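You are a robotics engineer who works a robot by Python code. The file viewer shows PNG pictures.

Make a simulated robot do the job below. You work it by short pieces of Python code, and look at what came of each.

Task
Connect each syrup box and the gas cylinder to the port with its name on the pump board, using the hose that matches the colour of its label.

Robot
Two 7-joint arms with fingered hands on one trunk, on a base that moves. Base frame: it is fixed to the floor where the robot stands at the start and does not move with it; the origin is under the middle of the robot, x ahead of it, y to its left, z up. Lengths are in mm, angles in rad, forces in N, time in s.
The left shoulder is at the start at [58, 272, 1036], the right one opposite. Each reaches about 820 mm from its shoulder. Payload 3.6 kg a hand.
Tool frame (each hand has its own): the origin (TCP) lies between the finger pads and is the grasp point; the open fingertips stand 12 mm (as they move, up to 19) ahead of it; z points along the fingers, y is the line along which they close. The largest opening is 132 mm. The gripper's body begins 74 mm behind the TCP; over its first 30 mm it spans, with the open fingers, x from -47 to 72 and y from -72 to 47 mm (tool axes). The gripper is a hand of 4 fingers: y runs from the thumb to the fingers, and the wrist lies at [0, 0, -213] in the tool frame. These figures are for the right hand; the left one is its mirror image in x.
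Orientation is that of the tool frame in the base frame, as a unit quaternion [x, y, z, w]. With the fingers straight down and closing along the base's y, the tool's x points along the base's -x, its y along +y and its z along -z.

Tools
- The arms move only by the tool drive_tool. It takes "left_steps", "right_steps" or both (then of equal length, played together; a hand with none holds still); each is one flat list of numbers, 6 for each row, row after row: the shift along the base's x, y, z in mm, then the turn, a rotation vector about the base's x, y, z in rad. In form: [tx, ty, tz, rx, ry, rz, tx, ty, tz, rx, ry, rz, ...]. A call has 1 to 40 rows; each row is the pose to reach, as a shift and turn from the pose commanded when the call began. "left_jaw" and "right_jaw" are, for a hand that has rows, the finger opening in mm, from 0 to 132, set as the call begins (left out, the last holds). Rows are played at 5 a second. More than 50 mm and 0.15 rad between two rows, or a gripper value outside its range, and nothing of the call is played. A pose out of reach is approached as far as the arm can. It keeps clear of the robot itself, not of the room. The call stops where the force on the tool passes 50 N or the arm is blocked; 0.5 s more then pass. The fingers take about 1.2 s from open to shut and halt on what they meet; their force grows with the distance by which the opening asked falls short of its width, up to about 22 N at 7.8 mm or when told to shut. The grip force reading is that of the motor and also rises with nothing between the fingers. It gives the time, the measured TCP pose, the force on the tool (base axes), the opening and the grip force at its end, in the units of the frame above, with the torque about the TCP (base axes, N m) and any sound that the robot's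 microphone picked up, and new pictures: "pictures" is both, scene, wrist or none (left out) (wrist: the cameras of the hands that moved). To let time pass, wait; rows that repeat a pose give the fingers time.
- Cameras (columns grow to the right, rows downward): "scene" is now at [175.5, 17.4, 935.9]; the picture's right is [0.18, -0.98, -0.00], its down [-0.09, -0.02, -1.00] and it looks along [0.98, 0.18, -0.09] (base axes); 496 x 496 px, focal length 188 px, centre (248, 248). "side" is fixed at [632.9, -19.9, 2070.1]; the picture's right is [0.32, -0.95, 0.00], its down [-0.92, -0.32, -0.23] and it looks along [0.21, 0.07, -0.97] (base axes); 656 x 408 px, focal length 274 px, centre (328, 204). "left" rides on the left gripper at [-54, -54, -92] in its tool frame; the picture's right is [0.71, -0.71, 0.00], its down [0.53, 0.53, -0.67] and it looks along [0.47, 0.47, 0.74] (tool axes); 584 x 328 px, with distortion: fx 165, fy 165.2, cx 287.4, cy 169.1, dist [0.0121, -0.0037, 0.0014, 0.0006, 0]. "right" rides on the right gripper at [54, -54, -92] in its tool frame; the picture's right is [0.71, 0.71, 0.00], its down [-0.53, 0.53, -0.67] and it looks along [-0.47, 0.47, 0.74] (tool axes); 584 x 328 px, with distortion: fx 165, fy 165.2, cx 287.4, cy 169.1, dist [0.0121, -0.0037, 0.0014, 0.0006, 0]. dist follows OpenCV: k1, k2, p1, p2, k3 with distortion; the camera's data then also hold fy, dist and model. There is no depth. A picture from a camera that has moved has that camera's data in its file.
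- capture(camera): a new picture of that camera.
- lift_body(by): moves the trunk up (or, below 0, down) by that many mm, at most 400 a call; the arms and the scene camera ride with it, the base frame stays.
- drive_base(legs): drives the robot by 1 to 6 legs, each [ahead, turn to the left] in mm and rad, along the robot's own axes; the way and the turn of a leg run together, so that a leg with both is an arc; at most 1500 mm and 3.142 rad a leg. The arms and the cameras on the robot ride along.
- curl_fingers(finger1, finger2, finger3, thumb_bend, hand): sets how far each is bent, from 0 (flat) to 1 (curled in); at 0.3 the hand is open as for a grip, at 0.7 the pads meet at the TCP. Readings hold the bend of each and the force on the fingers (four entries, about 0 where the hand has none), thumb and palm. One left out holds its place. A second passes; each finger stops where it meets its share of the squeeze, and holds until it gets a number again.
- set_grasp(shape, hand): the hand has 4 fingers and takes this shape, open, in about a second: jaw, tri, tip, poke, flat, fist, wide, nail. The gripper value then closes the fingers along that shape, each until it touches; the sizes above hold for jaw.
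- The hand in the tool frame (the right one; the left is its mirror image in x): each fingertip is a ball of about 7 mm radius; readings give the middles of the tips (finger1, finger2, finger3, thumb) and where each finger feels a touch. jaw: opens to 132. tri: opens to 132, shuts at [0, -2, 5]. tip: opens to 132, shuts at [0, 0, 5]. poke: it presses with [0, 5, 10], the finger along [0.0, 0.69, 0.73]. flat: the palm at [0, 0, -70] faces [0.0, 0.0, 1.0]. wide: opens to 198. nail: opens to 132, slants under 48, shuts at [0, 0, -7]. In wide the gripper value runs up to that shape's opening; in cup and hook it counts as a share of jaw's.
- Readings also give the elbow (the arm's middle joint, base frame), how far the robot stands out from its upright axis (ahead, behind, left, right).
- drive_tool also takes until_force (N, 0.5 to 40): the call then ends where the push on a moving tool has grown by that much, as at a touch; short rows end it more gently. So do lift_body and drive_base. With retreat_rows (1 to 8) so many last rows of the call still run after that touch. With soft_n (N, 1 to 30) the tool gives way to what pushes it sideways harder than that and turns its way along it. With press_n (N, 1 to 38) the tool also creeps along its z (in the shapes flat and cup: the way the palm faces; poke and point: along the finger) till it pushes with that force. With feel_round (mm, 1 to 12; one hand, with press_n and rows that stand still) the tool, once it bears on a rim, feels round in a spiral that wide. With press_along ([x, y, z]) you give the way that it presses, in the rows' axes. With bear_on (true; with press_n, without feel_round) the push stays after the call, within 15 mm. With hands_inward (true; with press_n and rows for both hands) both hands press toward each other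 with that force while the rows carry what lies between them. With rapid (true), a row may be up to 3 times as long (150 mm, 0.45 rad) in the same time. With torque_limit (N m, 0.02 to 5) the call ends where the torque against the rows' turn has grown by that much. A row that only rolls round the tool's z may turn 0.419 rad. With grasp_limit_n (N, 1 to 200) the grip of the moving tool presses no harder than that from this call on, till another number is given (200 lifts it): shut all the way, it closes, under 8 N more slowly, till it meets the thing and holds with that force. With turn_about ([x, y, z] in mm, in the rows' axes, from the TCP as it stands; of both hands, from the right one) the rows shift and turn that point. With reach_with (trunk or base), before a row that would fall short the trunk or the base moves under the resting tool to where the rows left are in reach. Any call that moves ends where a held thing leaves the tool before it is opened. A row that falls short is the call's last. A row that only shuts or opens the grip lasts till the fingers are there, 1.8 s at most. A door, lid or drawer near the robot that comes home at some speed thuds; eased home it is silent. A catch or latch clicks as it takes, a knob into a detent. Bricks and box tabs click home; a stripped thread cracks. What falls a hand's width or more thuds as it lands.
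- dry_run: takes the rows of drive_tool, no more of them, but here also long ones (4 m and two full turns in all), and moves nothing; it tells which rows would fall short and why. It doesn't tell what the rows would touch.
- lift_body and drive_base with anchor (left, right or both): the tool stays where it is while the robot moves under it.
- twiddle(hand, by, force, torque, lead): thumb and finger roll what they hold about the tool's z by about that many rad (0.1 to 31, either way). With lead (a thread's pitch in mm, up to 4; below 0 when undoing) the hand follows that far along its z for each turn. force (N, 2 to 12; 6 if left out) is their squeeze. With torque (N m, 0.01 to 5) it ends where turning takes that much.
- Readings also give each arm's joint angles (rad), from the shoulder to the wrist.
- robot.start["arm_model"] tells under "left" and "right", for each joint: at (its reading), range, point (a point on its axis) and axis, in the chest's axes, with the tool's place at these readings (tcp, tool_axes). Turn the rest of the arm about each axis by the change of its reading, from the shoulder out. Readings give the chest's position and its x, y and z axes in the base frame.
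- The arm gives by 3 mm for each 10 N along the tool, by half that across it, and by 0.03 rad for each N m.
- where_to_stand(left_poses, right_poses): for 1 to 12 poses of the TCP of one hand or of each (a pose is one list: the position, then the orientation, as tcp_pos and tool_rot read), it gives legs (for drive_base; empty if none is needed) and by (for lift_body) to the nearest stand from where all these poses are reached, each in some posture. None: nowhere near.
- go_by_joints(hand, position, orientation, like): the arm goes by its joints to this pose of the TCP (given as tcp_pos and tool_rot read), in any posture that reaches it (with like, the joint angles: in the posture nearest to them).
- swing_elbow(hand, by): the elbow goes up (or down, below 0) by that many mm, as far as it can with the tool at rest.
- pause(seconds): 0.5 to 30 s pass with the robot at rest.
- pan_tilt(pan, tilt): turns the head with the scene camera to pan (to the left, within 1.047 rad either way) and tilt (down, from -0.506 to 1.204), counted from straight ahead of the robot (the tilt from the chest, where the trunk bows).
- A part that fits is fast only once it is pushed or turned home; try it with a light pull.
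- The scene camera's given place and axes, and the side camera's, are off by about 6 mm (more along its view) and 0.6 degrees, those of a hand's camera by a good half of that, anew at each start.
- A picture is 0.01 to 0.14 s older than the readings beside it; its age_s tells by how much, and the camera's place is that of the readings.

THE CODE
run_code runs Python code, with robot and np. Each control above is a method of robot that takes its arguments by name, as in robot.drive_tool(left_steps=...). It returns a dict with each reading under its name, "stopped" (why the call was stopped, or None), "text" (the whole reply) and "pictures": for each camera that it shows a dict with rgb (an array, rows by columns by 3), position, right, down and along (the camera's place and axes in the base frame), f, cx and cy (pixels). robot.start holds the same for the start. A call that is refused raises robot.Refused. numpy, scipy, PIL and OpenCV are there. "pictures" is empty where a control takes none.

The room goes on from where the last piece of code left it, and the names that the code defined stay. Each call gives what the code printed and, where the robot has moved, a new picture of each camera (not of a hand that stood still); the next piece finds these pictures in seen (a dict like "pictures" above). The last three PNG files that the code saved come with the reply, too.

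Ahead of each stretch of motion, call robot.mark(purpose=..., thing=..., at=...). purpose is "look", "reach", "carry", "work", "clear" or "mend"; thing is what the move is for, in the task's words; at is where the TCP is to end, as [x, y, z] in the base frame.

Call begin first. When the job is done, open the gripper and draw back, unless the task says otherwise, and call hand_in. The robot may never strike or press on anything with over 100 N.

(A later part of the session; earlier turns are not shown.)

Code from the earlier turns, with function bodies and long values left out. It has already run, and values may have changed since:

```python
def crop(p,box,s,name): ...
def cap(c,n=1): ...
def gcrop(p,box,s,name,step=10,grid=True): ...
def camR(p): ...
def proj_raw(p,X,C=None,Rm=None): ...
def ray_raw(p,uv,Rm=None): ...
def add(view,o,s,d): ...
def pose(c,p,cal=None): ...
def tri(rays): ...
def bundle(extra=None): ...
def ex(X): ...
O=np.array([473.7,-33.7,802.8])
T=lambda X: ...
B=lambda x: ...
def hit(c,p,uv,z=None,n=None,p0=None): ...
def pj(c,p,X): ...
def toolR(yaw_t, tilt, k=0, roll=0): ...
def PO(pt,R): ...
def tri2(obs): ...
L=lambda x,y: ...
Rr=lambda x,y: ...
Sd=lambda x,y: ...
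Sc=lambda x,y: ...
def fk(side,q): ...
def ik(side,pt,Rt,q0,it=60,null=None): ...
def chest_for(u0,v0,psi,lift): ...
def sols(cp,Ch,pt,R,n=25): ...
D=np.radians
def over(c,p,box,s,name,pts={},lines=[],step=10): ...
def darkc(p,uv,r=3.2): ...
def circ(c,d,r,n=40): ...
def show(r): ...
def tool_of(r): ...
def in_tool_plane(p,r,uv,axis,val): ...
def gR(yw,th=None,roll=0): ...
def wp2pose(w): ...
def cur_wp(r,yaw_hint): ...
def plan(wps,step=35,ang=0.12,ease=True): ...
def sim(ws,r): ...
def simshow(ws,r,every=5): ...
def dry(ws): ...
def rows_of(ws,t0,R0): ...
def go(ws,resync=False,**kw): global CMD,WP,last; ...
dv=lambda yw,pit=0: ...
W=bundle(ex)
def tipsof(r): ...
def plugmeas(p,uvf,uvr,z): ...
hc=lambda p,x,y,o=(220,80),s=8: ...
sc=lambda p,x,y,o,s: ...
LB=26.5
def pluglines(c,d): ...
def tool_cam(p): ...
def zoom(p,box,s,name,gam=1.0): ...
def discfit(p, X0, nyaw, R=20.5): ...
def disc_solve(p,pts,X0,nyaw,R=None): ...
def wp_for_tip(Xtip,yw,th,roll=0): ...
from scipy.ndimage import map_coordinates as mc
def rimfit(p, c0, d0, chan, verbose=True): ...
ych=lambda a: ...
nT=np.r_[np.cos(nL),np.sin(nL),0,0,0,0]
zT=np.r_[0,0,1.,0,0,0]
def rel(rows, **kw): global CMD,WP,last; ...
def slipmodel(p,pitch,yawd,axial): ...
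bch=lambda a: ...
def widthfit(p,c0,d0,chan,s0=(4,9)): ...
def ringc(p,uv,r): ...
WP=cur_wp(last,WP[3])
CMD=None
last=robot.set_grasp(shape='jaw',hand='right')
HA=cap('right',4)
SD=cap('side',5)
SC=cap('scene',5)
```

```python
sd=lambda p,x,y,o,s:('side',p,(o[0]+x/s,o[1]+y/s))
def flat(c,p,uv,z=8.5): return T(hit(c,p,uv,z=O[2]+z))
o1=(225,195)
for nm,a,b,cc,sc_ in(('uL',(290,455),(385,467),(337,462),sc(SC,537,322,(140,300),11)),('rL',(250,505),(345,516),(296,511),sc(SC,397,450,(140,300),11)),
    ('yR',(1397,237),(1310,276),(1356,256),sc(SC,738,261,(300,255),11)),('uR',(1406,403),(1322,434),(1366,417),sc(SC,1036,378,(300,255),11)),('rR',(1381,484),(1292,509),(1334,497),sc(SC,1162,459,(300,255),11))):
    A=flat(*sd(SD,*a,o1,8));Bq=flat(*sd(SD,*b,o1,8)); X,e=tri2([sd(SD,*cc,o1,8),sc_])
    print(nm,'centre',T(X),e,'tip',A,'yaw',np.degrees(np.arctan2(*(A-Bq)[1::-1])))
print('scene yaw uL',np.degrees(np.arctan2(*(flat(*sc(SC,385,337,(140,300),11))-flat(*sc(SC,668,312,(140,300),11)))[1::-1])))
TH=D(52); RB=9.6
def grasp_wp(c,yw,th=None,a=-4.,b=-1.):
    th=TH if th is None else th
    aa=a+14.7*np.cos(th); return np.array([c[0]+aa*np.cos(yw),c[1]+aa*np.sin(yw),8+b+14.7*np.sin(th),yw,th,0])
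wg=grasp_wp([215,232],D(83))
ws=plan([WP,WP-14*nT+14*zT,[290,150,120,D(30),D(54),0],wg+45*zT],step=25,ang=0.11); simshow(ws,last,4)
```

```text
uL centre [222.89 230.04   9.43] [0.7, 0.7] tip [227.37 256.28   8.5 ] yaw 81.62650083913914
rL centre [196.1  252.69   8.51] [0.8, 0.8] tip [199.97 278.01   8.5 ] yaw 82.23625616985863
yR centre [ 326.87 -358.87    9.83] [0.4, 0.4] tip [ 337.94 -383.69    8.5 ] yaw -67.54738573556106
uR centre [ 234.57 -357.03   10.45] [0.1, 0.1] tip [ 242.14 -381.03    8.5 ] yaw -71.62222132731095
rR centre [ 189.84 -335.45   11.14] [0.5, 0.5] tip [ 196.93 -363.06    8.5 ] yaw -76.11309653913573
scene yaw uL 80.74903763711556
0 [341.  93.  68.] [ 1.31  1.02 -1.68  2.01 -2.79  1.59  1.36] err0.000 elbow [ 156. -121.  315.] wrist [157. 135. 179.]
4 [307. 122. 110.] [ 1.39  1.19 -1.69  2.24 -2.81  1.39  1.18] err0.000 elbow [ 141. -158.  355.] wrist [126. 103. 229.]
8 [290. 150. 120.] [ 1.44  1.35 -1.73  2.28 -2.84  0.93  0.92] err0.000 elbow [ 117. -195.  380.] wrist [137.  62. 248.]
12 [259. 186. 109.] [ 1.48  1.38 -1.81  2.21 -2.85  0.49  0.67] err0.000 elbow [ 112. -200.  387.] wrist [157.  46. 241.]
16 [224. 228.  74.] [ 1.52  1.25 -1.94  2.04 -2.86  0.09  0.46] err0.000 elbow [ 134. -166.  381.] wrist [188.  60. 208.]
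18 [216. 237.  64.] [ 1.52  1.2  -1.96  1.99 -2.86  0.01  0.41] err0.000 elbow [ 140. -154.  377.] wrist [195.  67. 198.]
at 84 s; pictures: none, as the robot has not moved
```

```python
wg=grasp_wp([222.9,230.0],D(81.3))
ws=plan([WP,WP-14*nT+14*zT,[292,150,115,D(30),D(54),0],wg+40*zT],step=25,ang=0.11)
wall=list(ws)+list(plan([wg+40*zT,wg],step=10))+list(plan([wg,wg+50*zT,[300,245,62,D(30),D(52),0],[345,254,58,0,D(55),0]],step=25))
o=simshow(np.array(wall),last,3); dry(wall)
```

```text
0 [341.  93.  68.] [ 1.31  1.02 -1.68  2.   -2.79  1.59  1.36] err0.000 elbow [ 156. -121.  315.] wrist [157. 135. 178.]
3 [312. 115. 101.] [ 1.37  1.14 -1.68  2.2  -2.8   1.49  1.25] err0.000 elbow [ 147. -145.  344.] wrist [128. 115. 218.]
6 [302. 134. 112.] [ 1.41  1.27 -1.71  2.26 -2.84  1.16  1.07] err0.000 elbow [ 129. -178.  367.] wrist [131.  81. 237.]
9 [286. 157. 114.] [ 1.44  1.36 -1.75  2.26 -2.86  0.82  0.88] err0.000 elbow [ 115. -197.  380.] wrist [143.  57. 244.]
12 [264. 185. 104.] [ 1.45  1.37 -1.79  2.2  -2.86  0.5   0.68] err0.000 elbow [ 114. -199.  381.] wrist [159.  47. 236.]
15 [240. 215.  80.] [ 1.48  1.29 -1.88  2.08 -2.86  0.2   0.51] err0.000 elbow [ 127. -179.  378.] wrist [182.  53. 214.]
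18 [224. 235.  59.] [ 1.49  1.2  -1.94  1.98 -2.86  0.02  0.41] err0.000 elbow [ 140. -156.  371.] wrist [198.  65. 193.]
21 [224. 235.  36.] [ 1.4   1.17 -1.88  1.94 -2.86  0.03  0.36] err0.000 elbow [ 142. -156.  349.] wrist [198.  65. 170.]
24 [224. 235.  19.] [ 1.33  1.15 -1.84  1.91 -2.86  0.03  0.32] err0.000 elbow [ 143. -155.  332.] wrist [198.  65. 153.]
27 [227. 235.  68.] [ 1.51  1.21 -1.93  2.   -2.79  0.06  0.38] err0.000 elbow [ 139. -158.  376.] wrist [194.  67. 203.]
30 [257. 239.  66.] [ 1.31  1.18 -1.66  2.07 -2.82  0.49  0.54] err0.000 elbow [ 139. -162.  336.] wrist [168.  92. 200.]
33 [287. 243.  63.] [ 1.25  1.05 -1.55  2.05 -2.83  0.89  0.75] err0.000 elbow [ 151. -132.  308.] wrist [153. 135. 197.]
36 [317. 248.  61.] [ 1.25  0.87 -1.5   1.92 -2.79  1.24  0.92] err0.000 elbow [162. -82. 286.] wrist [153. 192. 193.]
39 [343. 253.  58.] [ 1.26  0.69 -1.46  1.72 -2.77  1.47  1.05] err0.000 elbow [164. -29. 267.] wrist [165. 248. 184.]
40 [345. 254.  58.] [ 1.27  0.67 -1.46  1.69 -2.77  1.49  1.06] err0.000 elbow [164. -23. 266.] wrist [167. 254. 183.]
every row is in reach
right fingertips at the last pose, as now bent (base frame): [[715.0, 322.0, 863.0], [705.0, 319.0, 858.0], [701.0, 328.0, 858.0], [709.0, 327.0, 862.0]]
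at 84 s; pictures: scene, side
```

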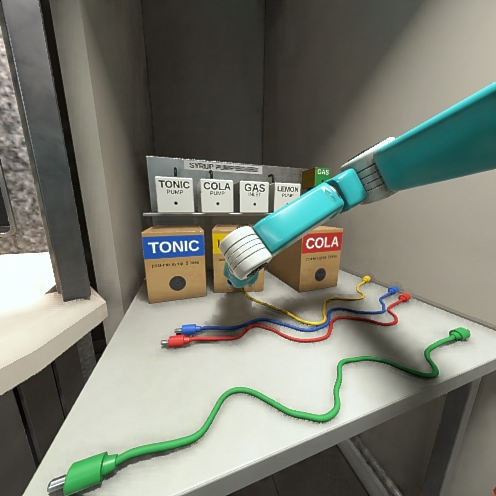

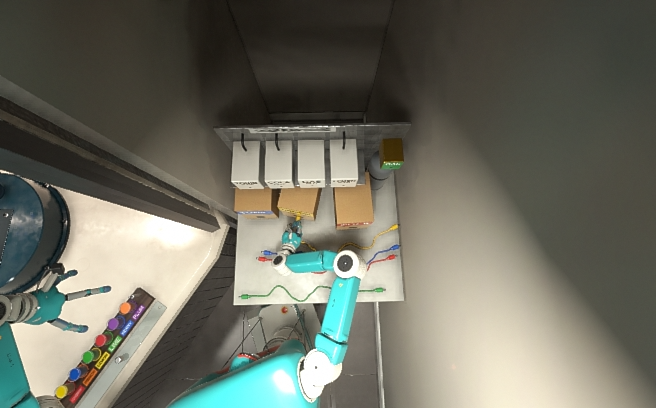

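```python
robot.mark(purpose='reach',thing='left plug of the blue hose',at=list(B(wg[:3])))
go(ws,resync=True,right_jaw=40)
HA=cap('right',4)
def plugfit(p,c0,yw,chan,z=8.0):
    # body outline of a plug lying flat: returns centre (table frame) and yaw
    c=B([c0[0],c0[1],z]); g=chan(p['rgb'].astype(float))
    for it in range(3):
        d=dv(yw); lat=np.cross([0,0,1.],d); C,Rm=pose('right',p); up=C-c; up-=d*(up@d); up/=np.linalg.norm(up); l2=np.cross(up,d)
        mids=[]
        for s_ in(-8,-4,0,4,8):
            e=[]
            for sg in(1,-1):
                ys=np.linspace(3,16,131)*sg; v=0
                for ds in(-1.5,0,1.5):
                    uv=pj('right',p,c+d*(s_+ds)+np.outer(ys,l2)); v=v+mc(g,[uv[:,1]-.5,uv[:,0]-.5],order=1)
                gr=-np.gradient(v); i=np.argmax(gr); w=np.clip(gr-gr[i]*.4,0,None); w[:max(i-15,0)]=0; w[i+15:]=0; e.append((w*ys).sum()/w.sum())
            mids.append((s_,np.mean(e),e[0]-e[1]))
        m=np.array(mids); k=np.polyfit(m[:,0],m[:,1],1)
        c=c+lat*k[1]; yw+=k[0]; d=dv(yw)
        ss=np.linspace(LB/2-7,LB/2+7,141); v=0
        for y in(-6,-5,5,6):
            uv=pj('right',p,c+lat*y+np.array([0,0,np.sqrt(RB**2-y*y)])+np.outer(ss,d)); v=v+mc(g,[uv[:,1]-.5,uv[:,0]-.5],order=1)
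        gr=-np.gradient(v); i=np.argmax(gr); w=np.clip(gr-gr[i]*.4,0,None); w[:max(i-20,0)]=0; w[i+20:]=0
        c=c+d*((w*ss).sum()/w.sum()-LB/2)
    print(' plug',T(c),'yaw %.1f'%np.degrees(yw),'widths',m[:,2].round(1)); return T(c),yw
CH=dict(y=ych,b=lambda a:a[...,2]-a[...,0],r=lambda a:a[...,0]-(a[...,1]+a[...,2])/2,g=lambda a:a[...,1]-(a[...,0]+a[...,2])/2)
c,yw=plugfit(HA,[222.9,230],D(81.3),CH['b'])
over('right',HA,(230,110,350,230),8,'a.png',tipsof(last),pluglines(B(c),dv(yw)))
print('tcp cam',T(tool_cam(HA)[0]),'cmd',T(CMD[0]))
```

```text
stopped None | t 88.7
 tcp(T) [223.24 232.01  60.2 ] F(T) [ 0.47 -0.17 -0.3 ] tq(T) [ 0.02  0.   -0.05] elbow(T) [ 137. -157.  371.]
 q [ 1.49  1.2  -1.93  1.97 -2.4   0.02 -0.06] w 39.1 gf 0.2 jaw bend [0.58, 0.58, 0.58, 0.58] ff [0.0, 0.1, 0.0, 0.1, 0.0, 0.0]
 tips [[26.4, 0.5, 4.3], [0.0, 25.9, 4.6], [-27.1, -0.4, 5.0], [0.5, -27.3, 5.0]]
 >> right joints allow a turn about the tool's z of: [3.84, -3.316]
 pinch [223.82 235.9   57.12] ypr deg [81.38 51.95  0.15]
 plug [221.41 228.48   8.  ] yaw 80.7 widths [18.5 19.  18.7 18.7 18.7]
tcp cam [222.91 229.48  60.86] cmd [223.07 231.1   61.66]
at 89 s; pictures: scene, right, side, a.png
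```

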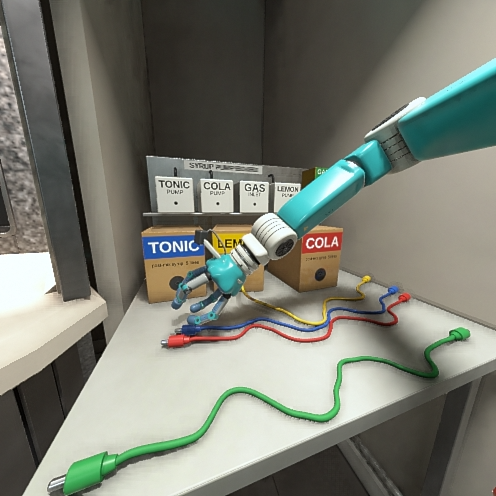

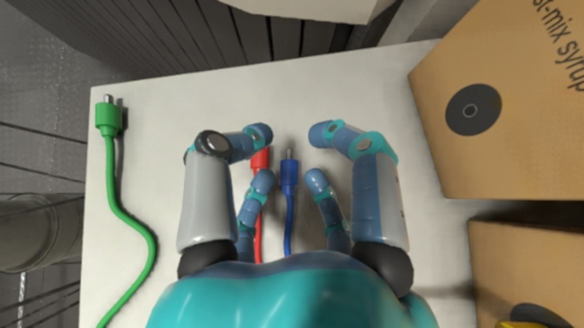

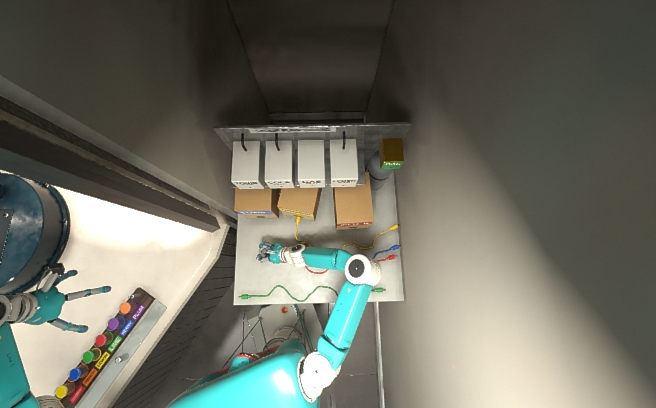

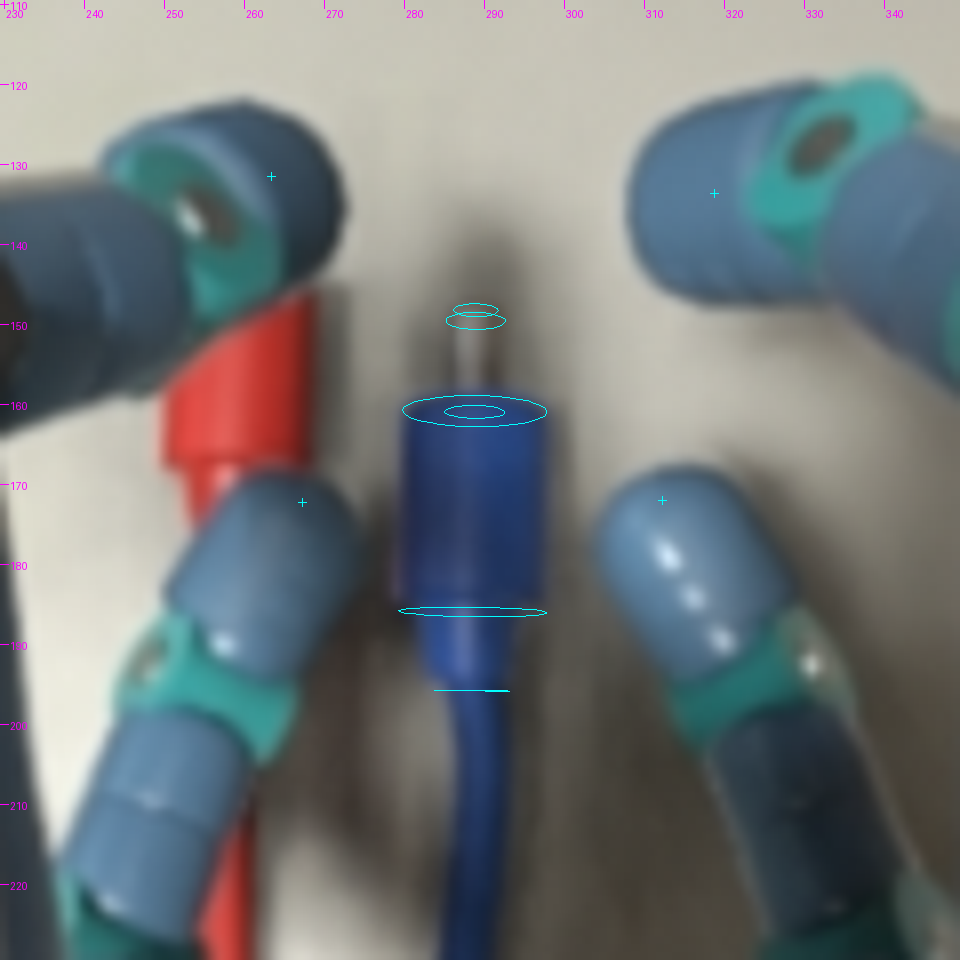

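```python
def off_now(p): return T(CMD[0])-T(tool_cam(p)[0])
of=off_now(HA); wg=grasp_wp(c[:2]+of[:2],yw)
go(list(plan([WP,wg+7*zT],step=12,ease=False))+[wg+4*zT,wg+2*zT,wg,wg-1*zT,wg-1*zT],until_force=3)
print([T(x) for x in tipsof(last).values()])
HB=cap('right',3); over('right',HB,(230,110,350,230),8,'a.png',{},pluglines(B(c),dv(yw)))
```

```text
stopped stopped in row 5 (right hand): the force on the tool changed by as much as was asked; the commanded pose now lies on the row's line, as far along as the tool got | t 90.9
 tcp(T) [222.63 230.95  28.3 ] F(T) [0.42 0.27 2.2 ] tq(T) [-0.05  0.08  0.  ] elbow(T) [ 137. -159.  335.]
 q [ 1.34  1.17 -1.83  1.93 -2.43  0.04 -0.1 ] w 39.1 gf 0.1 jaw bend [0.58, 0.58, 0.59, 0.58] ff [0.1, 0.1, 0.0, 0.0, 0.1, 0.0]
 tips [[26.4, 0.5, 4.3], [0.0, 25.9, 4.6], [-25.2, -0.4, 4.7], [0.5, -27.3, 5.0]]
 >> right joints allow a turn about the tool's z of: [4.014, -3.316]
 >> stopped in row 5 (right hand): the force on the tool changed by as much as was asked; the commanded pose now lies on the row's line, as far along as the tool got
 pinch [223.26 234.83  25.21] ypr deg [80.76 51.87  0.17]
[array([243.8 , 242.39,  39.99]), array([239.43, 220.43,  11.  ]), array([203.57, 226.83,  11.66]), array([206.55, 249.85,  40.73])]
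at 91 s; pictures: scene, right, side, a.png
```

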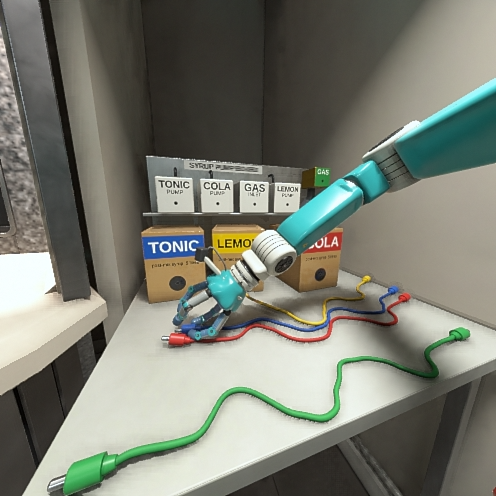

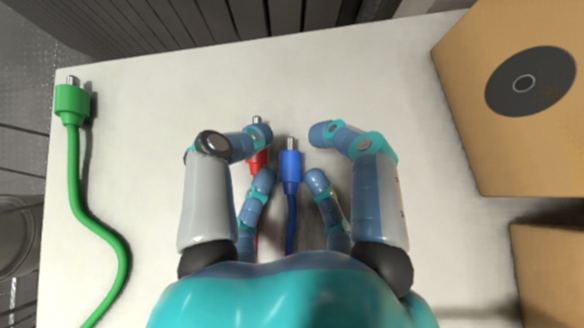

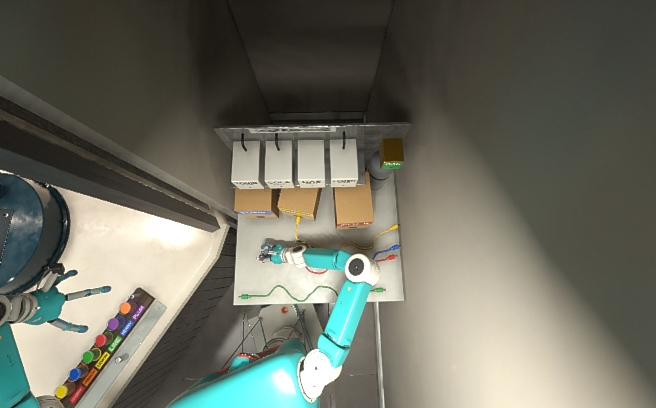

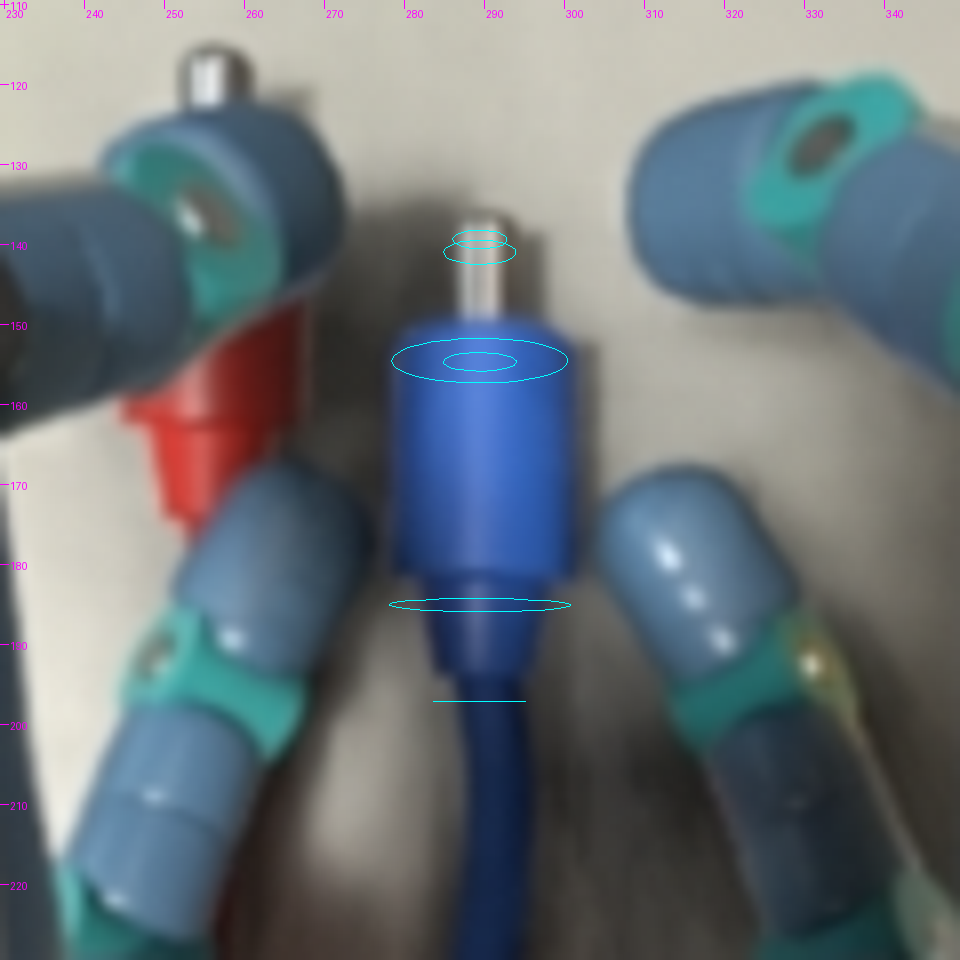

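```python
fw=np.r_[np.cos(yw),np.sin(yw),0]; lf=np.r_[-np.sin(yw),np.cos(yw),0]; up=np.r_[0,0,1.]
rel([list(2.5*lf+0.7*fw),list(4*lf-1.5*up+1.4*fw),list(2.5*lf-3.5*up+2*fw),list(0.5*lf-5.5*up+2*fw),list(-7*up+2*fw),list(-7*up+2*fw)],until_force=6)
print([T(x) for x in tipsof(last).values()])
HB=cap('right',3); over('right',HB,(230,110,350,230),8,'a.png',{},[])
```

```text
stopped stopped in row 5 (right hand): the force on the tool changed by as much as was asked; the commanded pose now lies on the row's line, as far along as the tool got | t 92.4
 tcp(T) [219.89 232.18  27.8 ] F(T) [ 0.92 -0.98  3.8 ] tq(T) [-0.07  0.14  0.01] elbow(T) [ 139. -161.  331.]
 q [ 1.33  1.16 -1.81  1.93 -2.42  0.05 -0.1 ] w 38.9 gf 0.0 jaw bend [0.58, 0.58, 0.58, 0.58] ff [0.0, 0.1, 0.1, 0.0, 0.0, 0.0]
 tips [[26.4, 0.5, 4.3], [0.0, 25.9, 4.6], [-27.2, -0.7, 4.7], [0.5, -27.3, 5.0]]
 >> right joints allow a turn about the tool's z of: [4.014, -3.316]
 >> stopped in row 5 (right hand): the force on the tool changed by as much as was asked; the commanded pose now lies on the row's line, as far along as the tool got
 pinch [220.49 236.07  24.71] ypr [81.   51.83  0.3 ]
[array([241.04, 243.72,  39.44]), array([236.69, 221.73,  10.46]), array([199.08, 227.5 ,  10.27]), array([203.76, 251.02,  40.26])]
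at 92 s; pictures: scene, side, a.png
```

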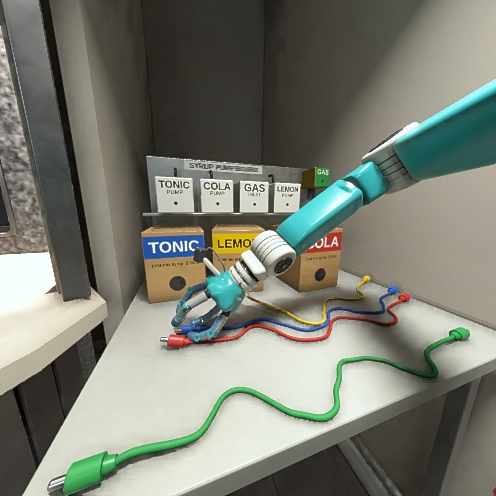

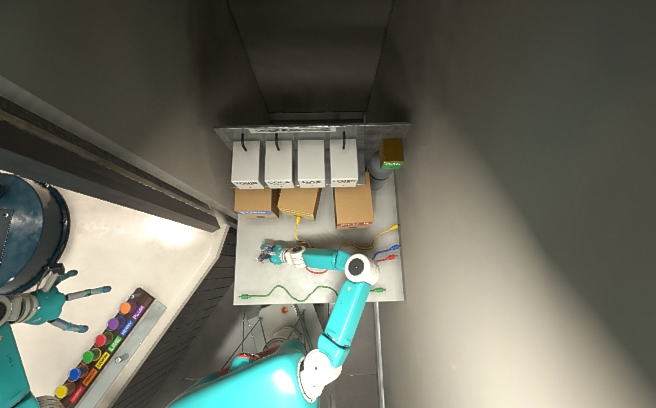

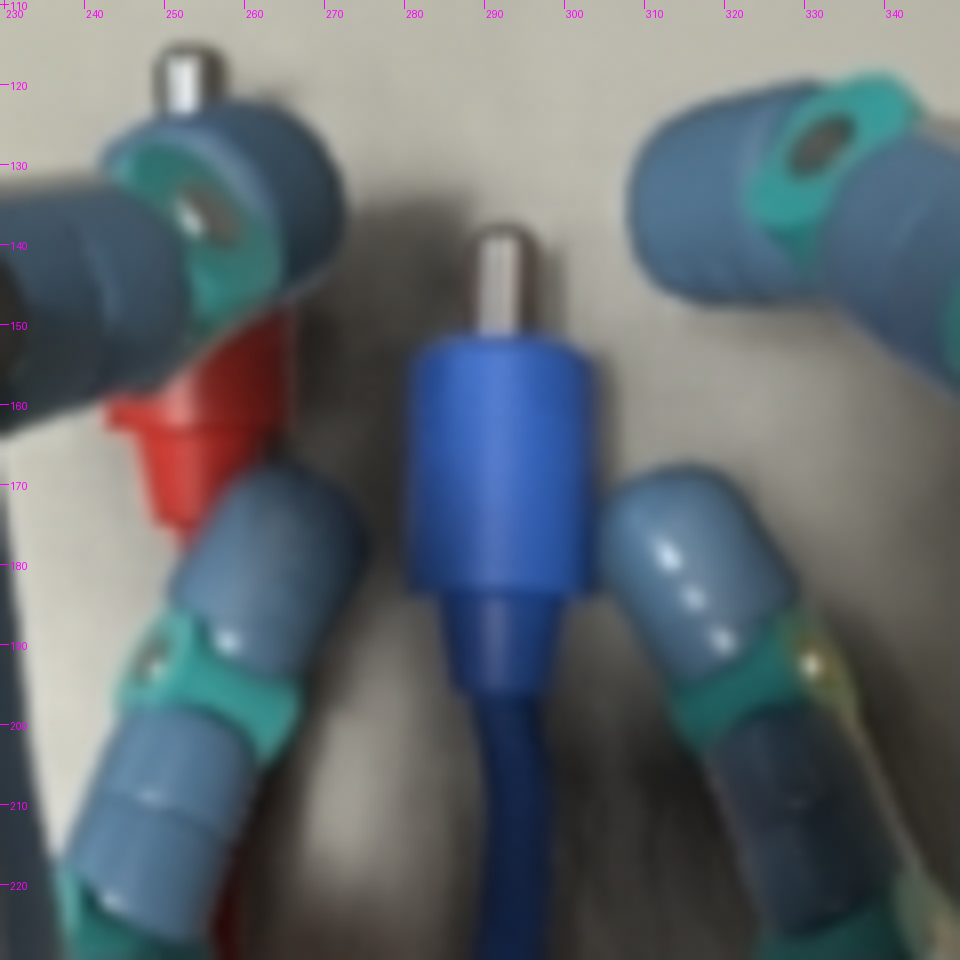

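```python
rel([list(3*up-1*lf),list(4.5*up-1.5*lf),list(4.5*up-1.5*lf)],right_jaw=68)
print([T(x) for x in tipsof(last).values()])
rel([list(-1.5*up),list(-4*up),list(-6*up+0.5*fw),list(-8*up+fw),list(-8*up+fw)],right_jaw=40,until_force=6)
print([T(x) for x in tipsof(last).values()])
HB=cap('right',3); over('right',HB,(220,110,360,230),8,'a.png',{},[])
```

```text
stopped None | t 93.5
 tcp(T) [223.07 234.42  33.7 ] F(T) [2.23 2.26 6.9 ] tq(T) [-0.09  0.25 -0.05] elbow(T) [ 140. -156.  340.]
 q [ 1.35  1.17 -1.83  1.93 -2.41  0.05 -0.1 ] w 68.3 gf 0.1 jaw bend [0.49, 0.5, 0.47, 0.5] ff [0.0, 0.0, 0.3, 0.0, 0.0, 0.1]
 tips [[41.1, 0.2, 5.2], [-0.7, 39.8, 5.3], [-45.3, 0.1, 3.9], [0.0, -40.4, 5.5]]
 >> right joints allow a turn about the tool's z of: [4.014, -3.316]
 pinch [223.67 238.31  30.63] ypr [80.85 52.08  0.45]
[array([255.53, 251.34,  53.09]), array([248.03, 216.8 ,   7.64]), array([188.65, 223.09,   6.23]), array([198.5 , 260.55,  53.08])]
stopped stopped in row 5 (right hand): the force on the tool changed by as much as was asked; the commanded pose now lies on the row's line, as far along as the tool got | t 95.2
 tcp(T) [221.35 234.1   28.  ] F(T) [-0.68 -0.39  3.5 ] tq(T) [-0.08  0.11  0.04] elbow(T) [ 141. -155.  337.]
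 q [ 1.35  1.16 -1.84  1.92 -2.41  0.04 -0.1 ] w 38.3 gf 0.1 jaw bend [0.58, 0.58, 0.59, 0.58] ff [0.0, 0.0, 0.0, 0.0, 0.0, 0.0]
 tips [[27.3, 0.1, 4.6], [-0.2, 27.4, 5.3], [-25.2, -0.3, 6.0], [0.1, -26.7, 4.5]]
 >> right joints allow a turn about the tool's z of: [4.014, -3.316]
 >> stopped in row 5 (right hand): the force on the tool changed by as much as was asked; the commanded pose now lies on the row's line, as far along as the tool got
 pinch [221.92 237.98  24.9 ] ypr [81.05 51.69  0.76]
[array([243.07, 246.4 ,  39.98]), array([238.87, 223.3 ,   9.15]), array([202.34, 230.81,  10.71]), array([205.31, 252.09,  40.33])]
at 96 s; pictures: scene, side, a.png
```

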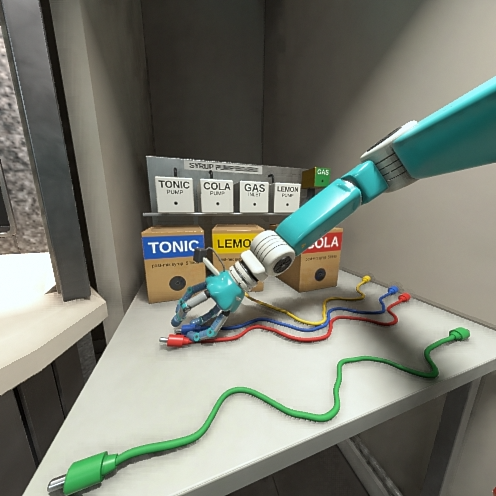

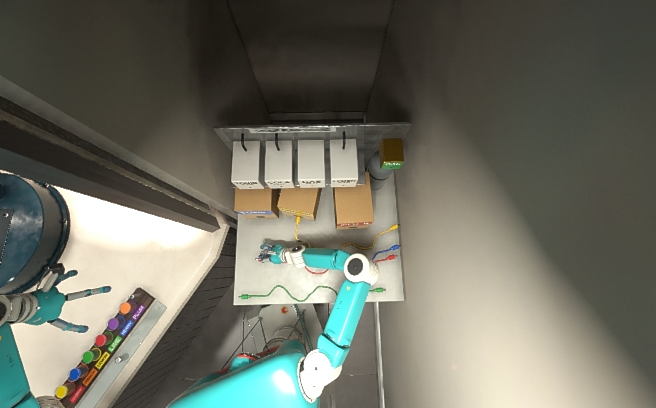

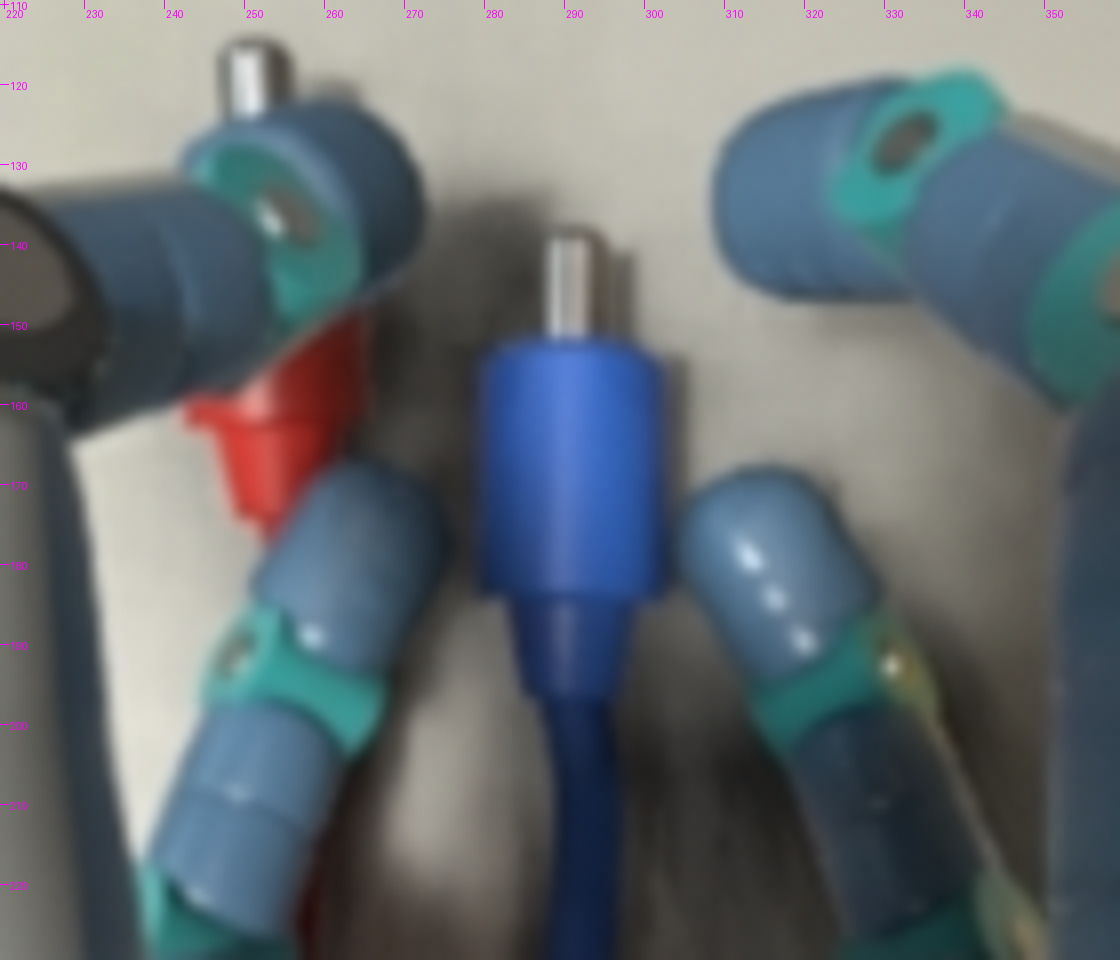

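```python
rel([list(1.0*fw)+list(0.02*fw),list(-2*up+1.5*fw)+list(0.04*fw),list(-4*up+1.5*fw)+list(0.05*fw),list(-5.5*up+1.5*fw)+list(0.05*fw),list(-5.5*up+1.5*fw)+list(0.05*fw)],right_jaw=31,until_force=6)
print([T(x) for x in tipsof(last).values()])
HB=cap('right',3); over('right',HB,(220,110,360,230),8,'a.png',{},[])
```

```text
stopped None | t 97.3
 tcp(T) [222.61 234.91  23.4 ] F(T) [ 0.33 -0.55  7.2 ] tq(T) [-0.12  0.14  0.03] elbow(T) [ 147. -146.  340.]
 q [ 1.39  1.13 -1.91  1.89 -2.38 -0.03 -0.08] w 30.6 gf 0.1 jaw bend [0.61, 0.59, 0.62, 0.61] ff [0.1, 0.5, 1.5, 0.1, 0.1, 0.0]
 tips [[22.2, -0.2, 5.6], [0.3, 24.4, 6.5], [-19.2, 0.4, 4.2], [-0.2, -21.7, 5.0]]
 >> right_touch: [-, [-3.9, 19.1, 4.7], [-17.6, 3.9, 4.0], -]
 >> right joints allow a turn about the tool's z of: [3.665, -3.316]
 pinch [223.04 238.82  20.32] ypr [81.19 51.88  3.27]
[array([240.64, 246.47,  31.5 ]), array([238.03, 227.05,   5.01]), array([207.93, 231.87,  10.68]), array([209.87, 250.36,  33.14])]
at 97 s; pictures: scene, right, side, a.png
```

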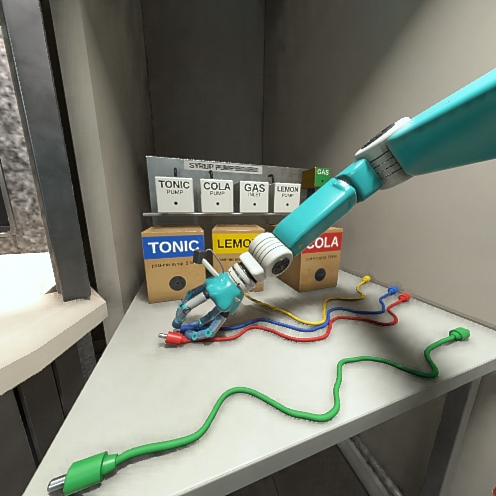

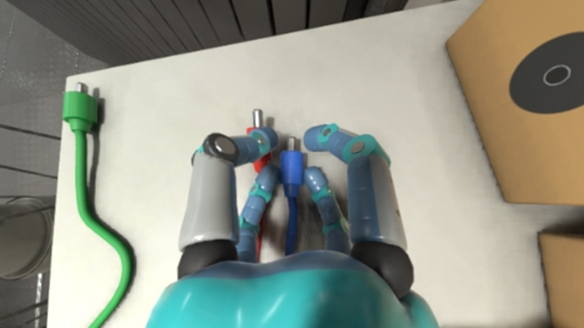

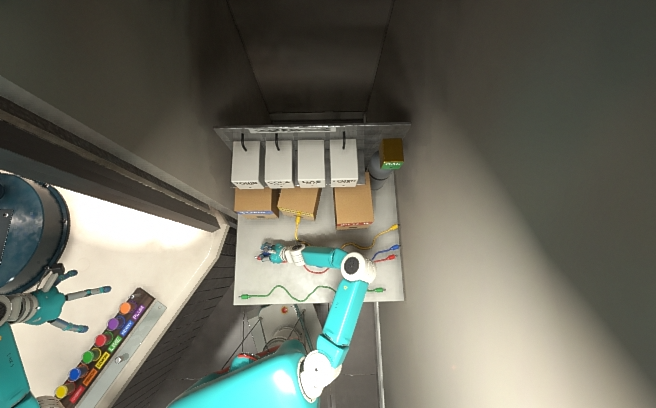

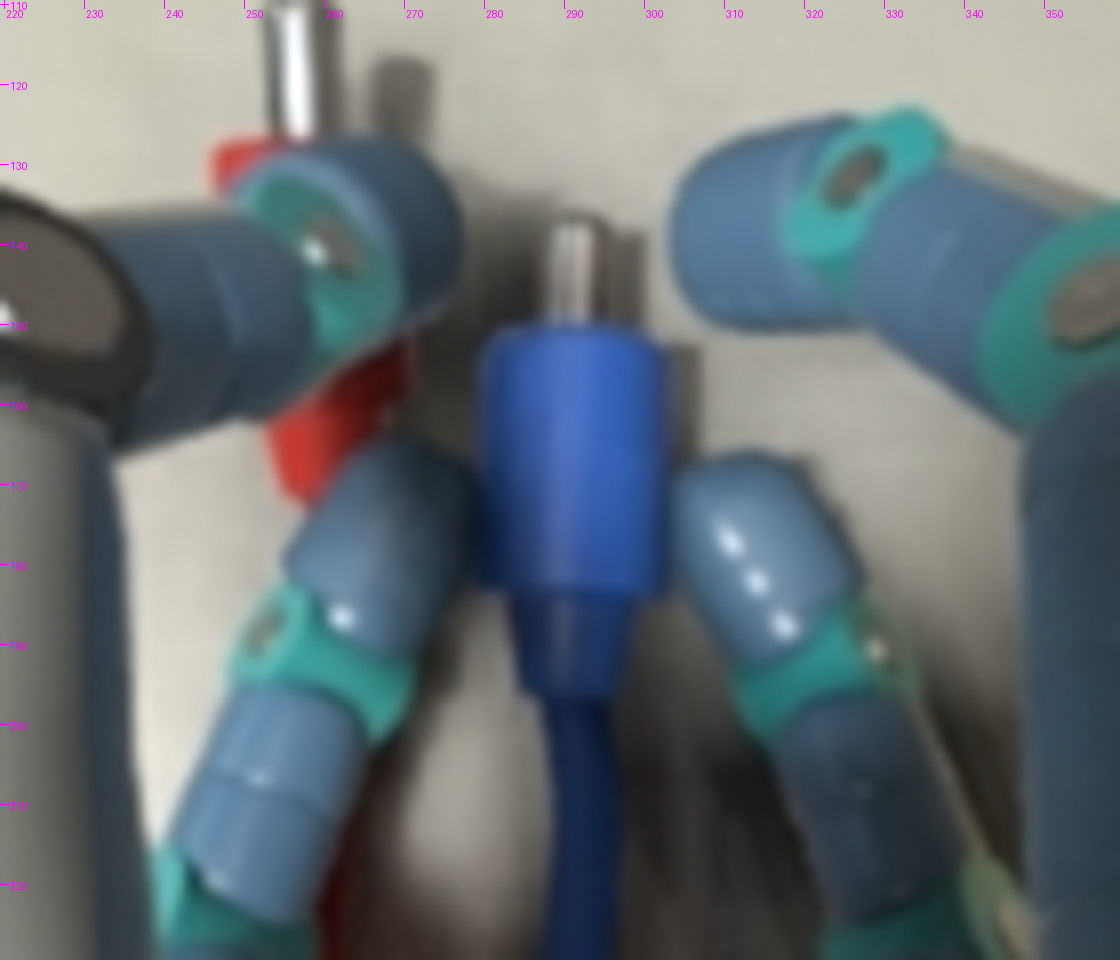

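```python
rel([[0,0,0],[0,0,0.7],[0,0,1.4],[0,0,2]],right_jaw=0)
print([T(x) for x in tipsof(last).values()])
HB=cap('right',3); over('right',HB,(220,110,360,230),8,'a.png',{},[])
```

```text
stopped None | t 99.8
 tcp(T) [222.68 235.09  23.9 ] F(T) [-1.08 -0.03  2.8 ] tq(T) [-0.01  0.07  0.01] elbow(T) [ 147. -146.  340.]
 q [ 1.39  1.13 -1.91  1.89 -2.37 -0.03 -0.08] w 2.2 gf 10.9 jaw bend [0.68, 0.61, 0.64, 0.7] ff [0.1, 10.0, 8.3, 0.0, 0.1, 0.0]
 tips [[6.9, -0.3, 8.7], [-0.3, 21.7, 5.4], [-17.2, -0.2, 3.2], [-0.2, -3.4, 5.6]]
 >> right_touch: [-, [-1.9, 18.3, 5.1], [-15.2, 2.6, 4.0], -]
 >> right joints allow a turn about the tool's z of: [3.665, -3.316]
 pinch [223.11 239.01  20.83] ypr [81.21 51.98  3.3 ]
[array([228.74, 244.27,  22.29]), array([235.91, 227.66,   7.47]), array([209.15, 232.25,  13.19]), array([220.96, 241.23,  22.38])]
at 100 s; pictures: scene, right, side, a.png
```

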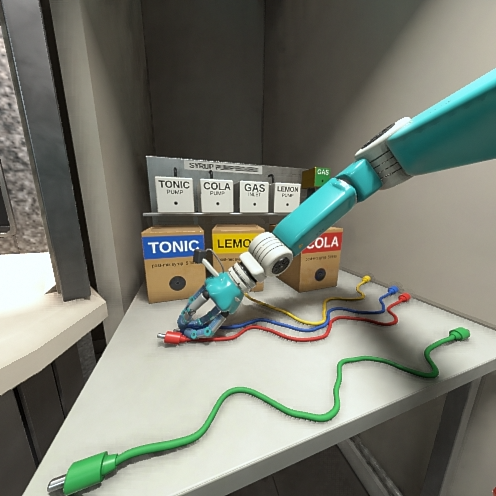

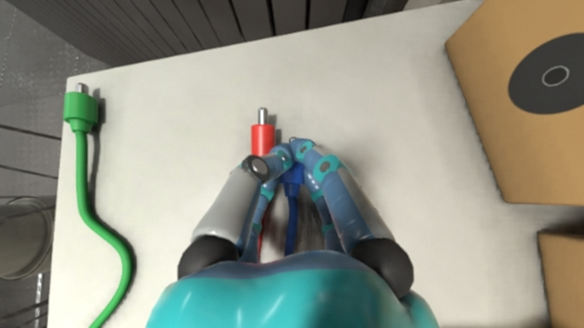

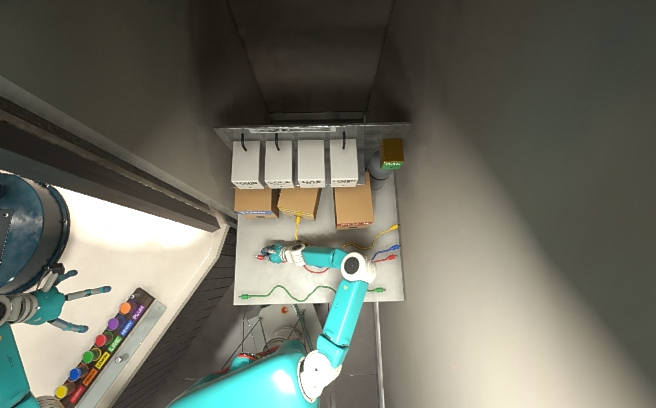

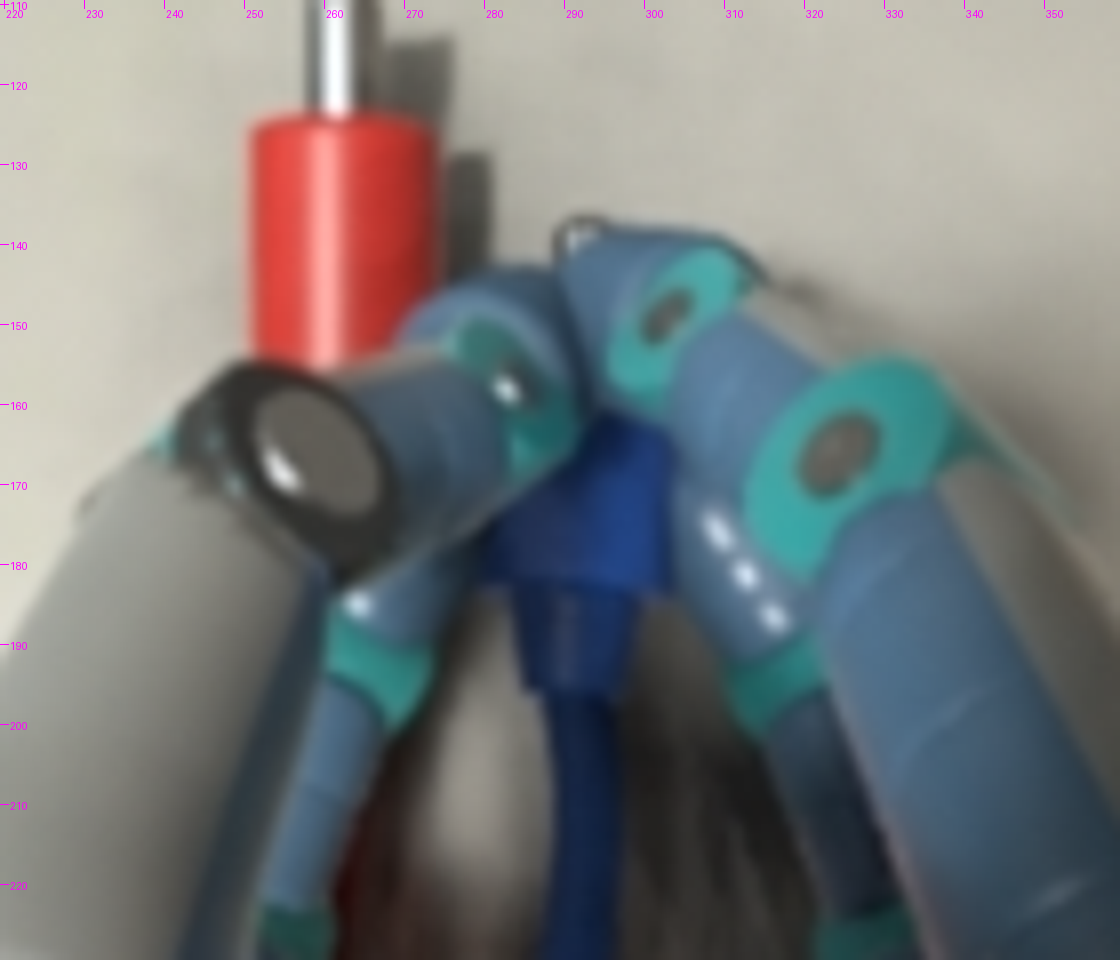

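```python
robot.mark(purpose='carry',thing='left plug of the blue hose to the TONIC box',at=list(W['bT']))
WP=cur_wp(last,WP[3])
go(plan([WP,WP+[10,0,40,0,0,-WP[5]]],step=10),resync=True)
HB=cap('right',4); SC=cap('scene',6)
print([T(x) for x in tipsof(last).values()])
zoom(HB,(250,120,330,210),11,'a.png',0.6)
zoom(SC,(160,280,230,335),16,'b.png',0.7)
```

```text
stopped None | t 101.6
 tcp(T) [232.27 235.9   61.5 ] F(T) [ 0.49 -0.4  -1.3 ] tq(T) [ 0.01 -0.01 -0.01] elbow(T) [ 143. -148.  376.]
 q [ 1.52  1.18 -1.97  1.94 -2.34  0.   -0.08] w 2.6 gf 22.0 jaw bend [0.68, 0.61, 0.66, 0.7] ff [0.1, 19.9, 18.4, 0.1, 0.0, 0.0]
 tips [[6.5, 0.3, 8.6], [-0.3, 21.7, 5.4], [-15.6, 0.1, 3.4], [0.3, 0.3, 5.6]]
 >> right_touch: [-, [-2.8, 19.1, 4.5], [-13.7, 3.7, 6.4], -]
 >> right joints allow a turn about the tool's z of: [6.283, -3.316]
 pinch [232.87 239.78  58.4 ] ypr deg [81.03 51.74  0.13]
[array([238.49, 244.5 ,  59.61]), array([246.34, 228.22,  45.91]), array([220.76, 233.46,  50.7 ]), array([233.36, 240.18,  58.03])]
at 102 s; pictures: scene, right, side, a.png, b.png
```

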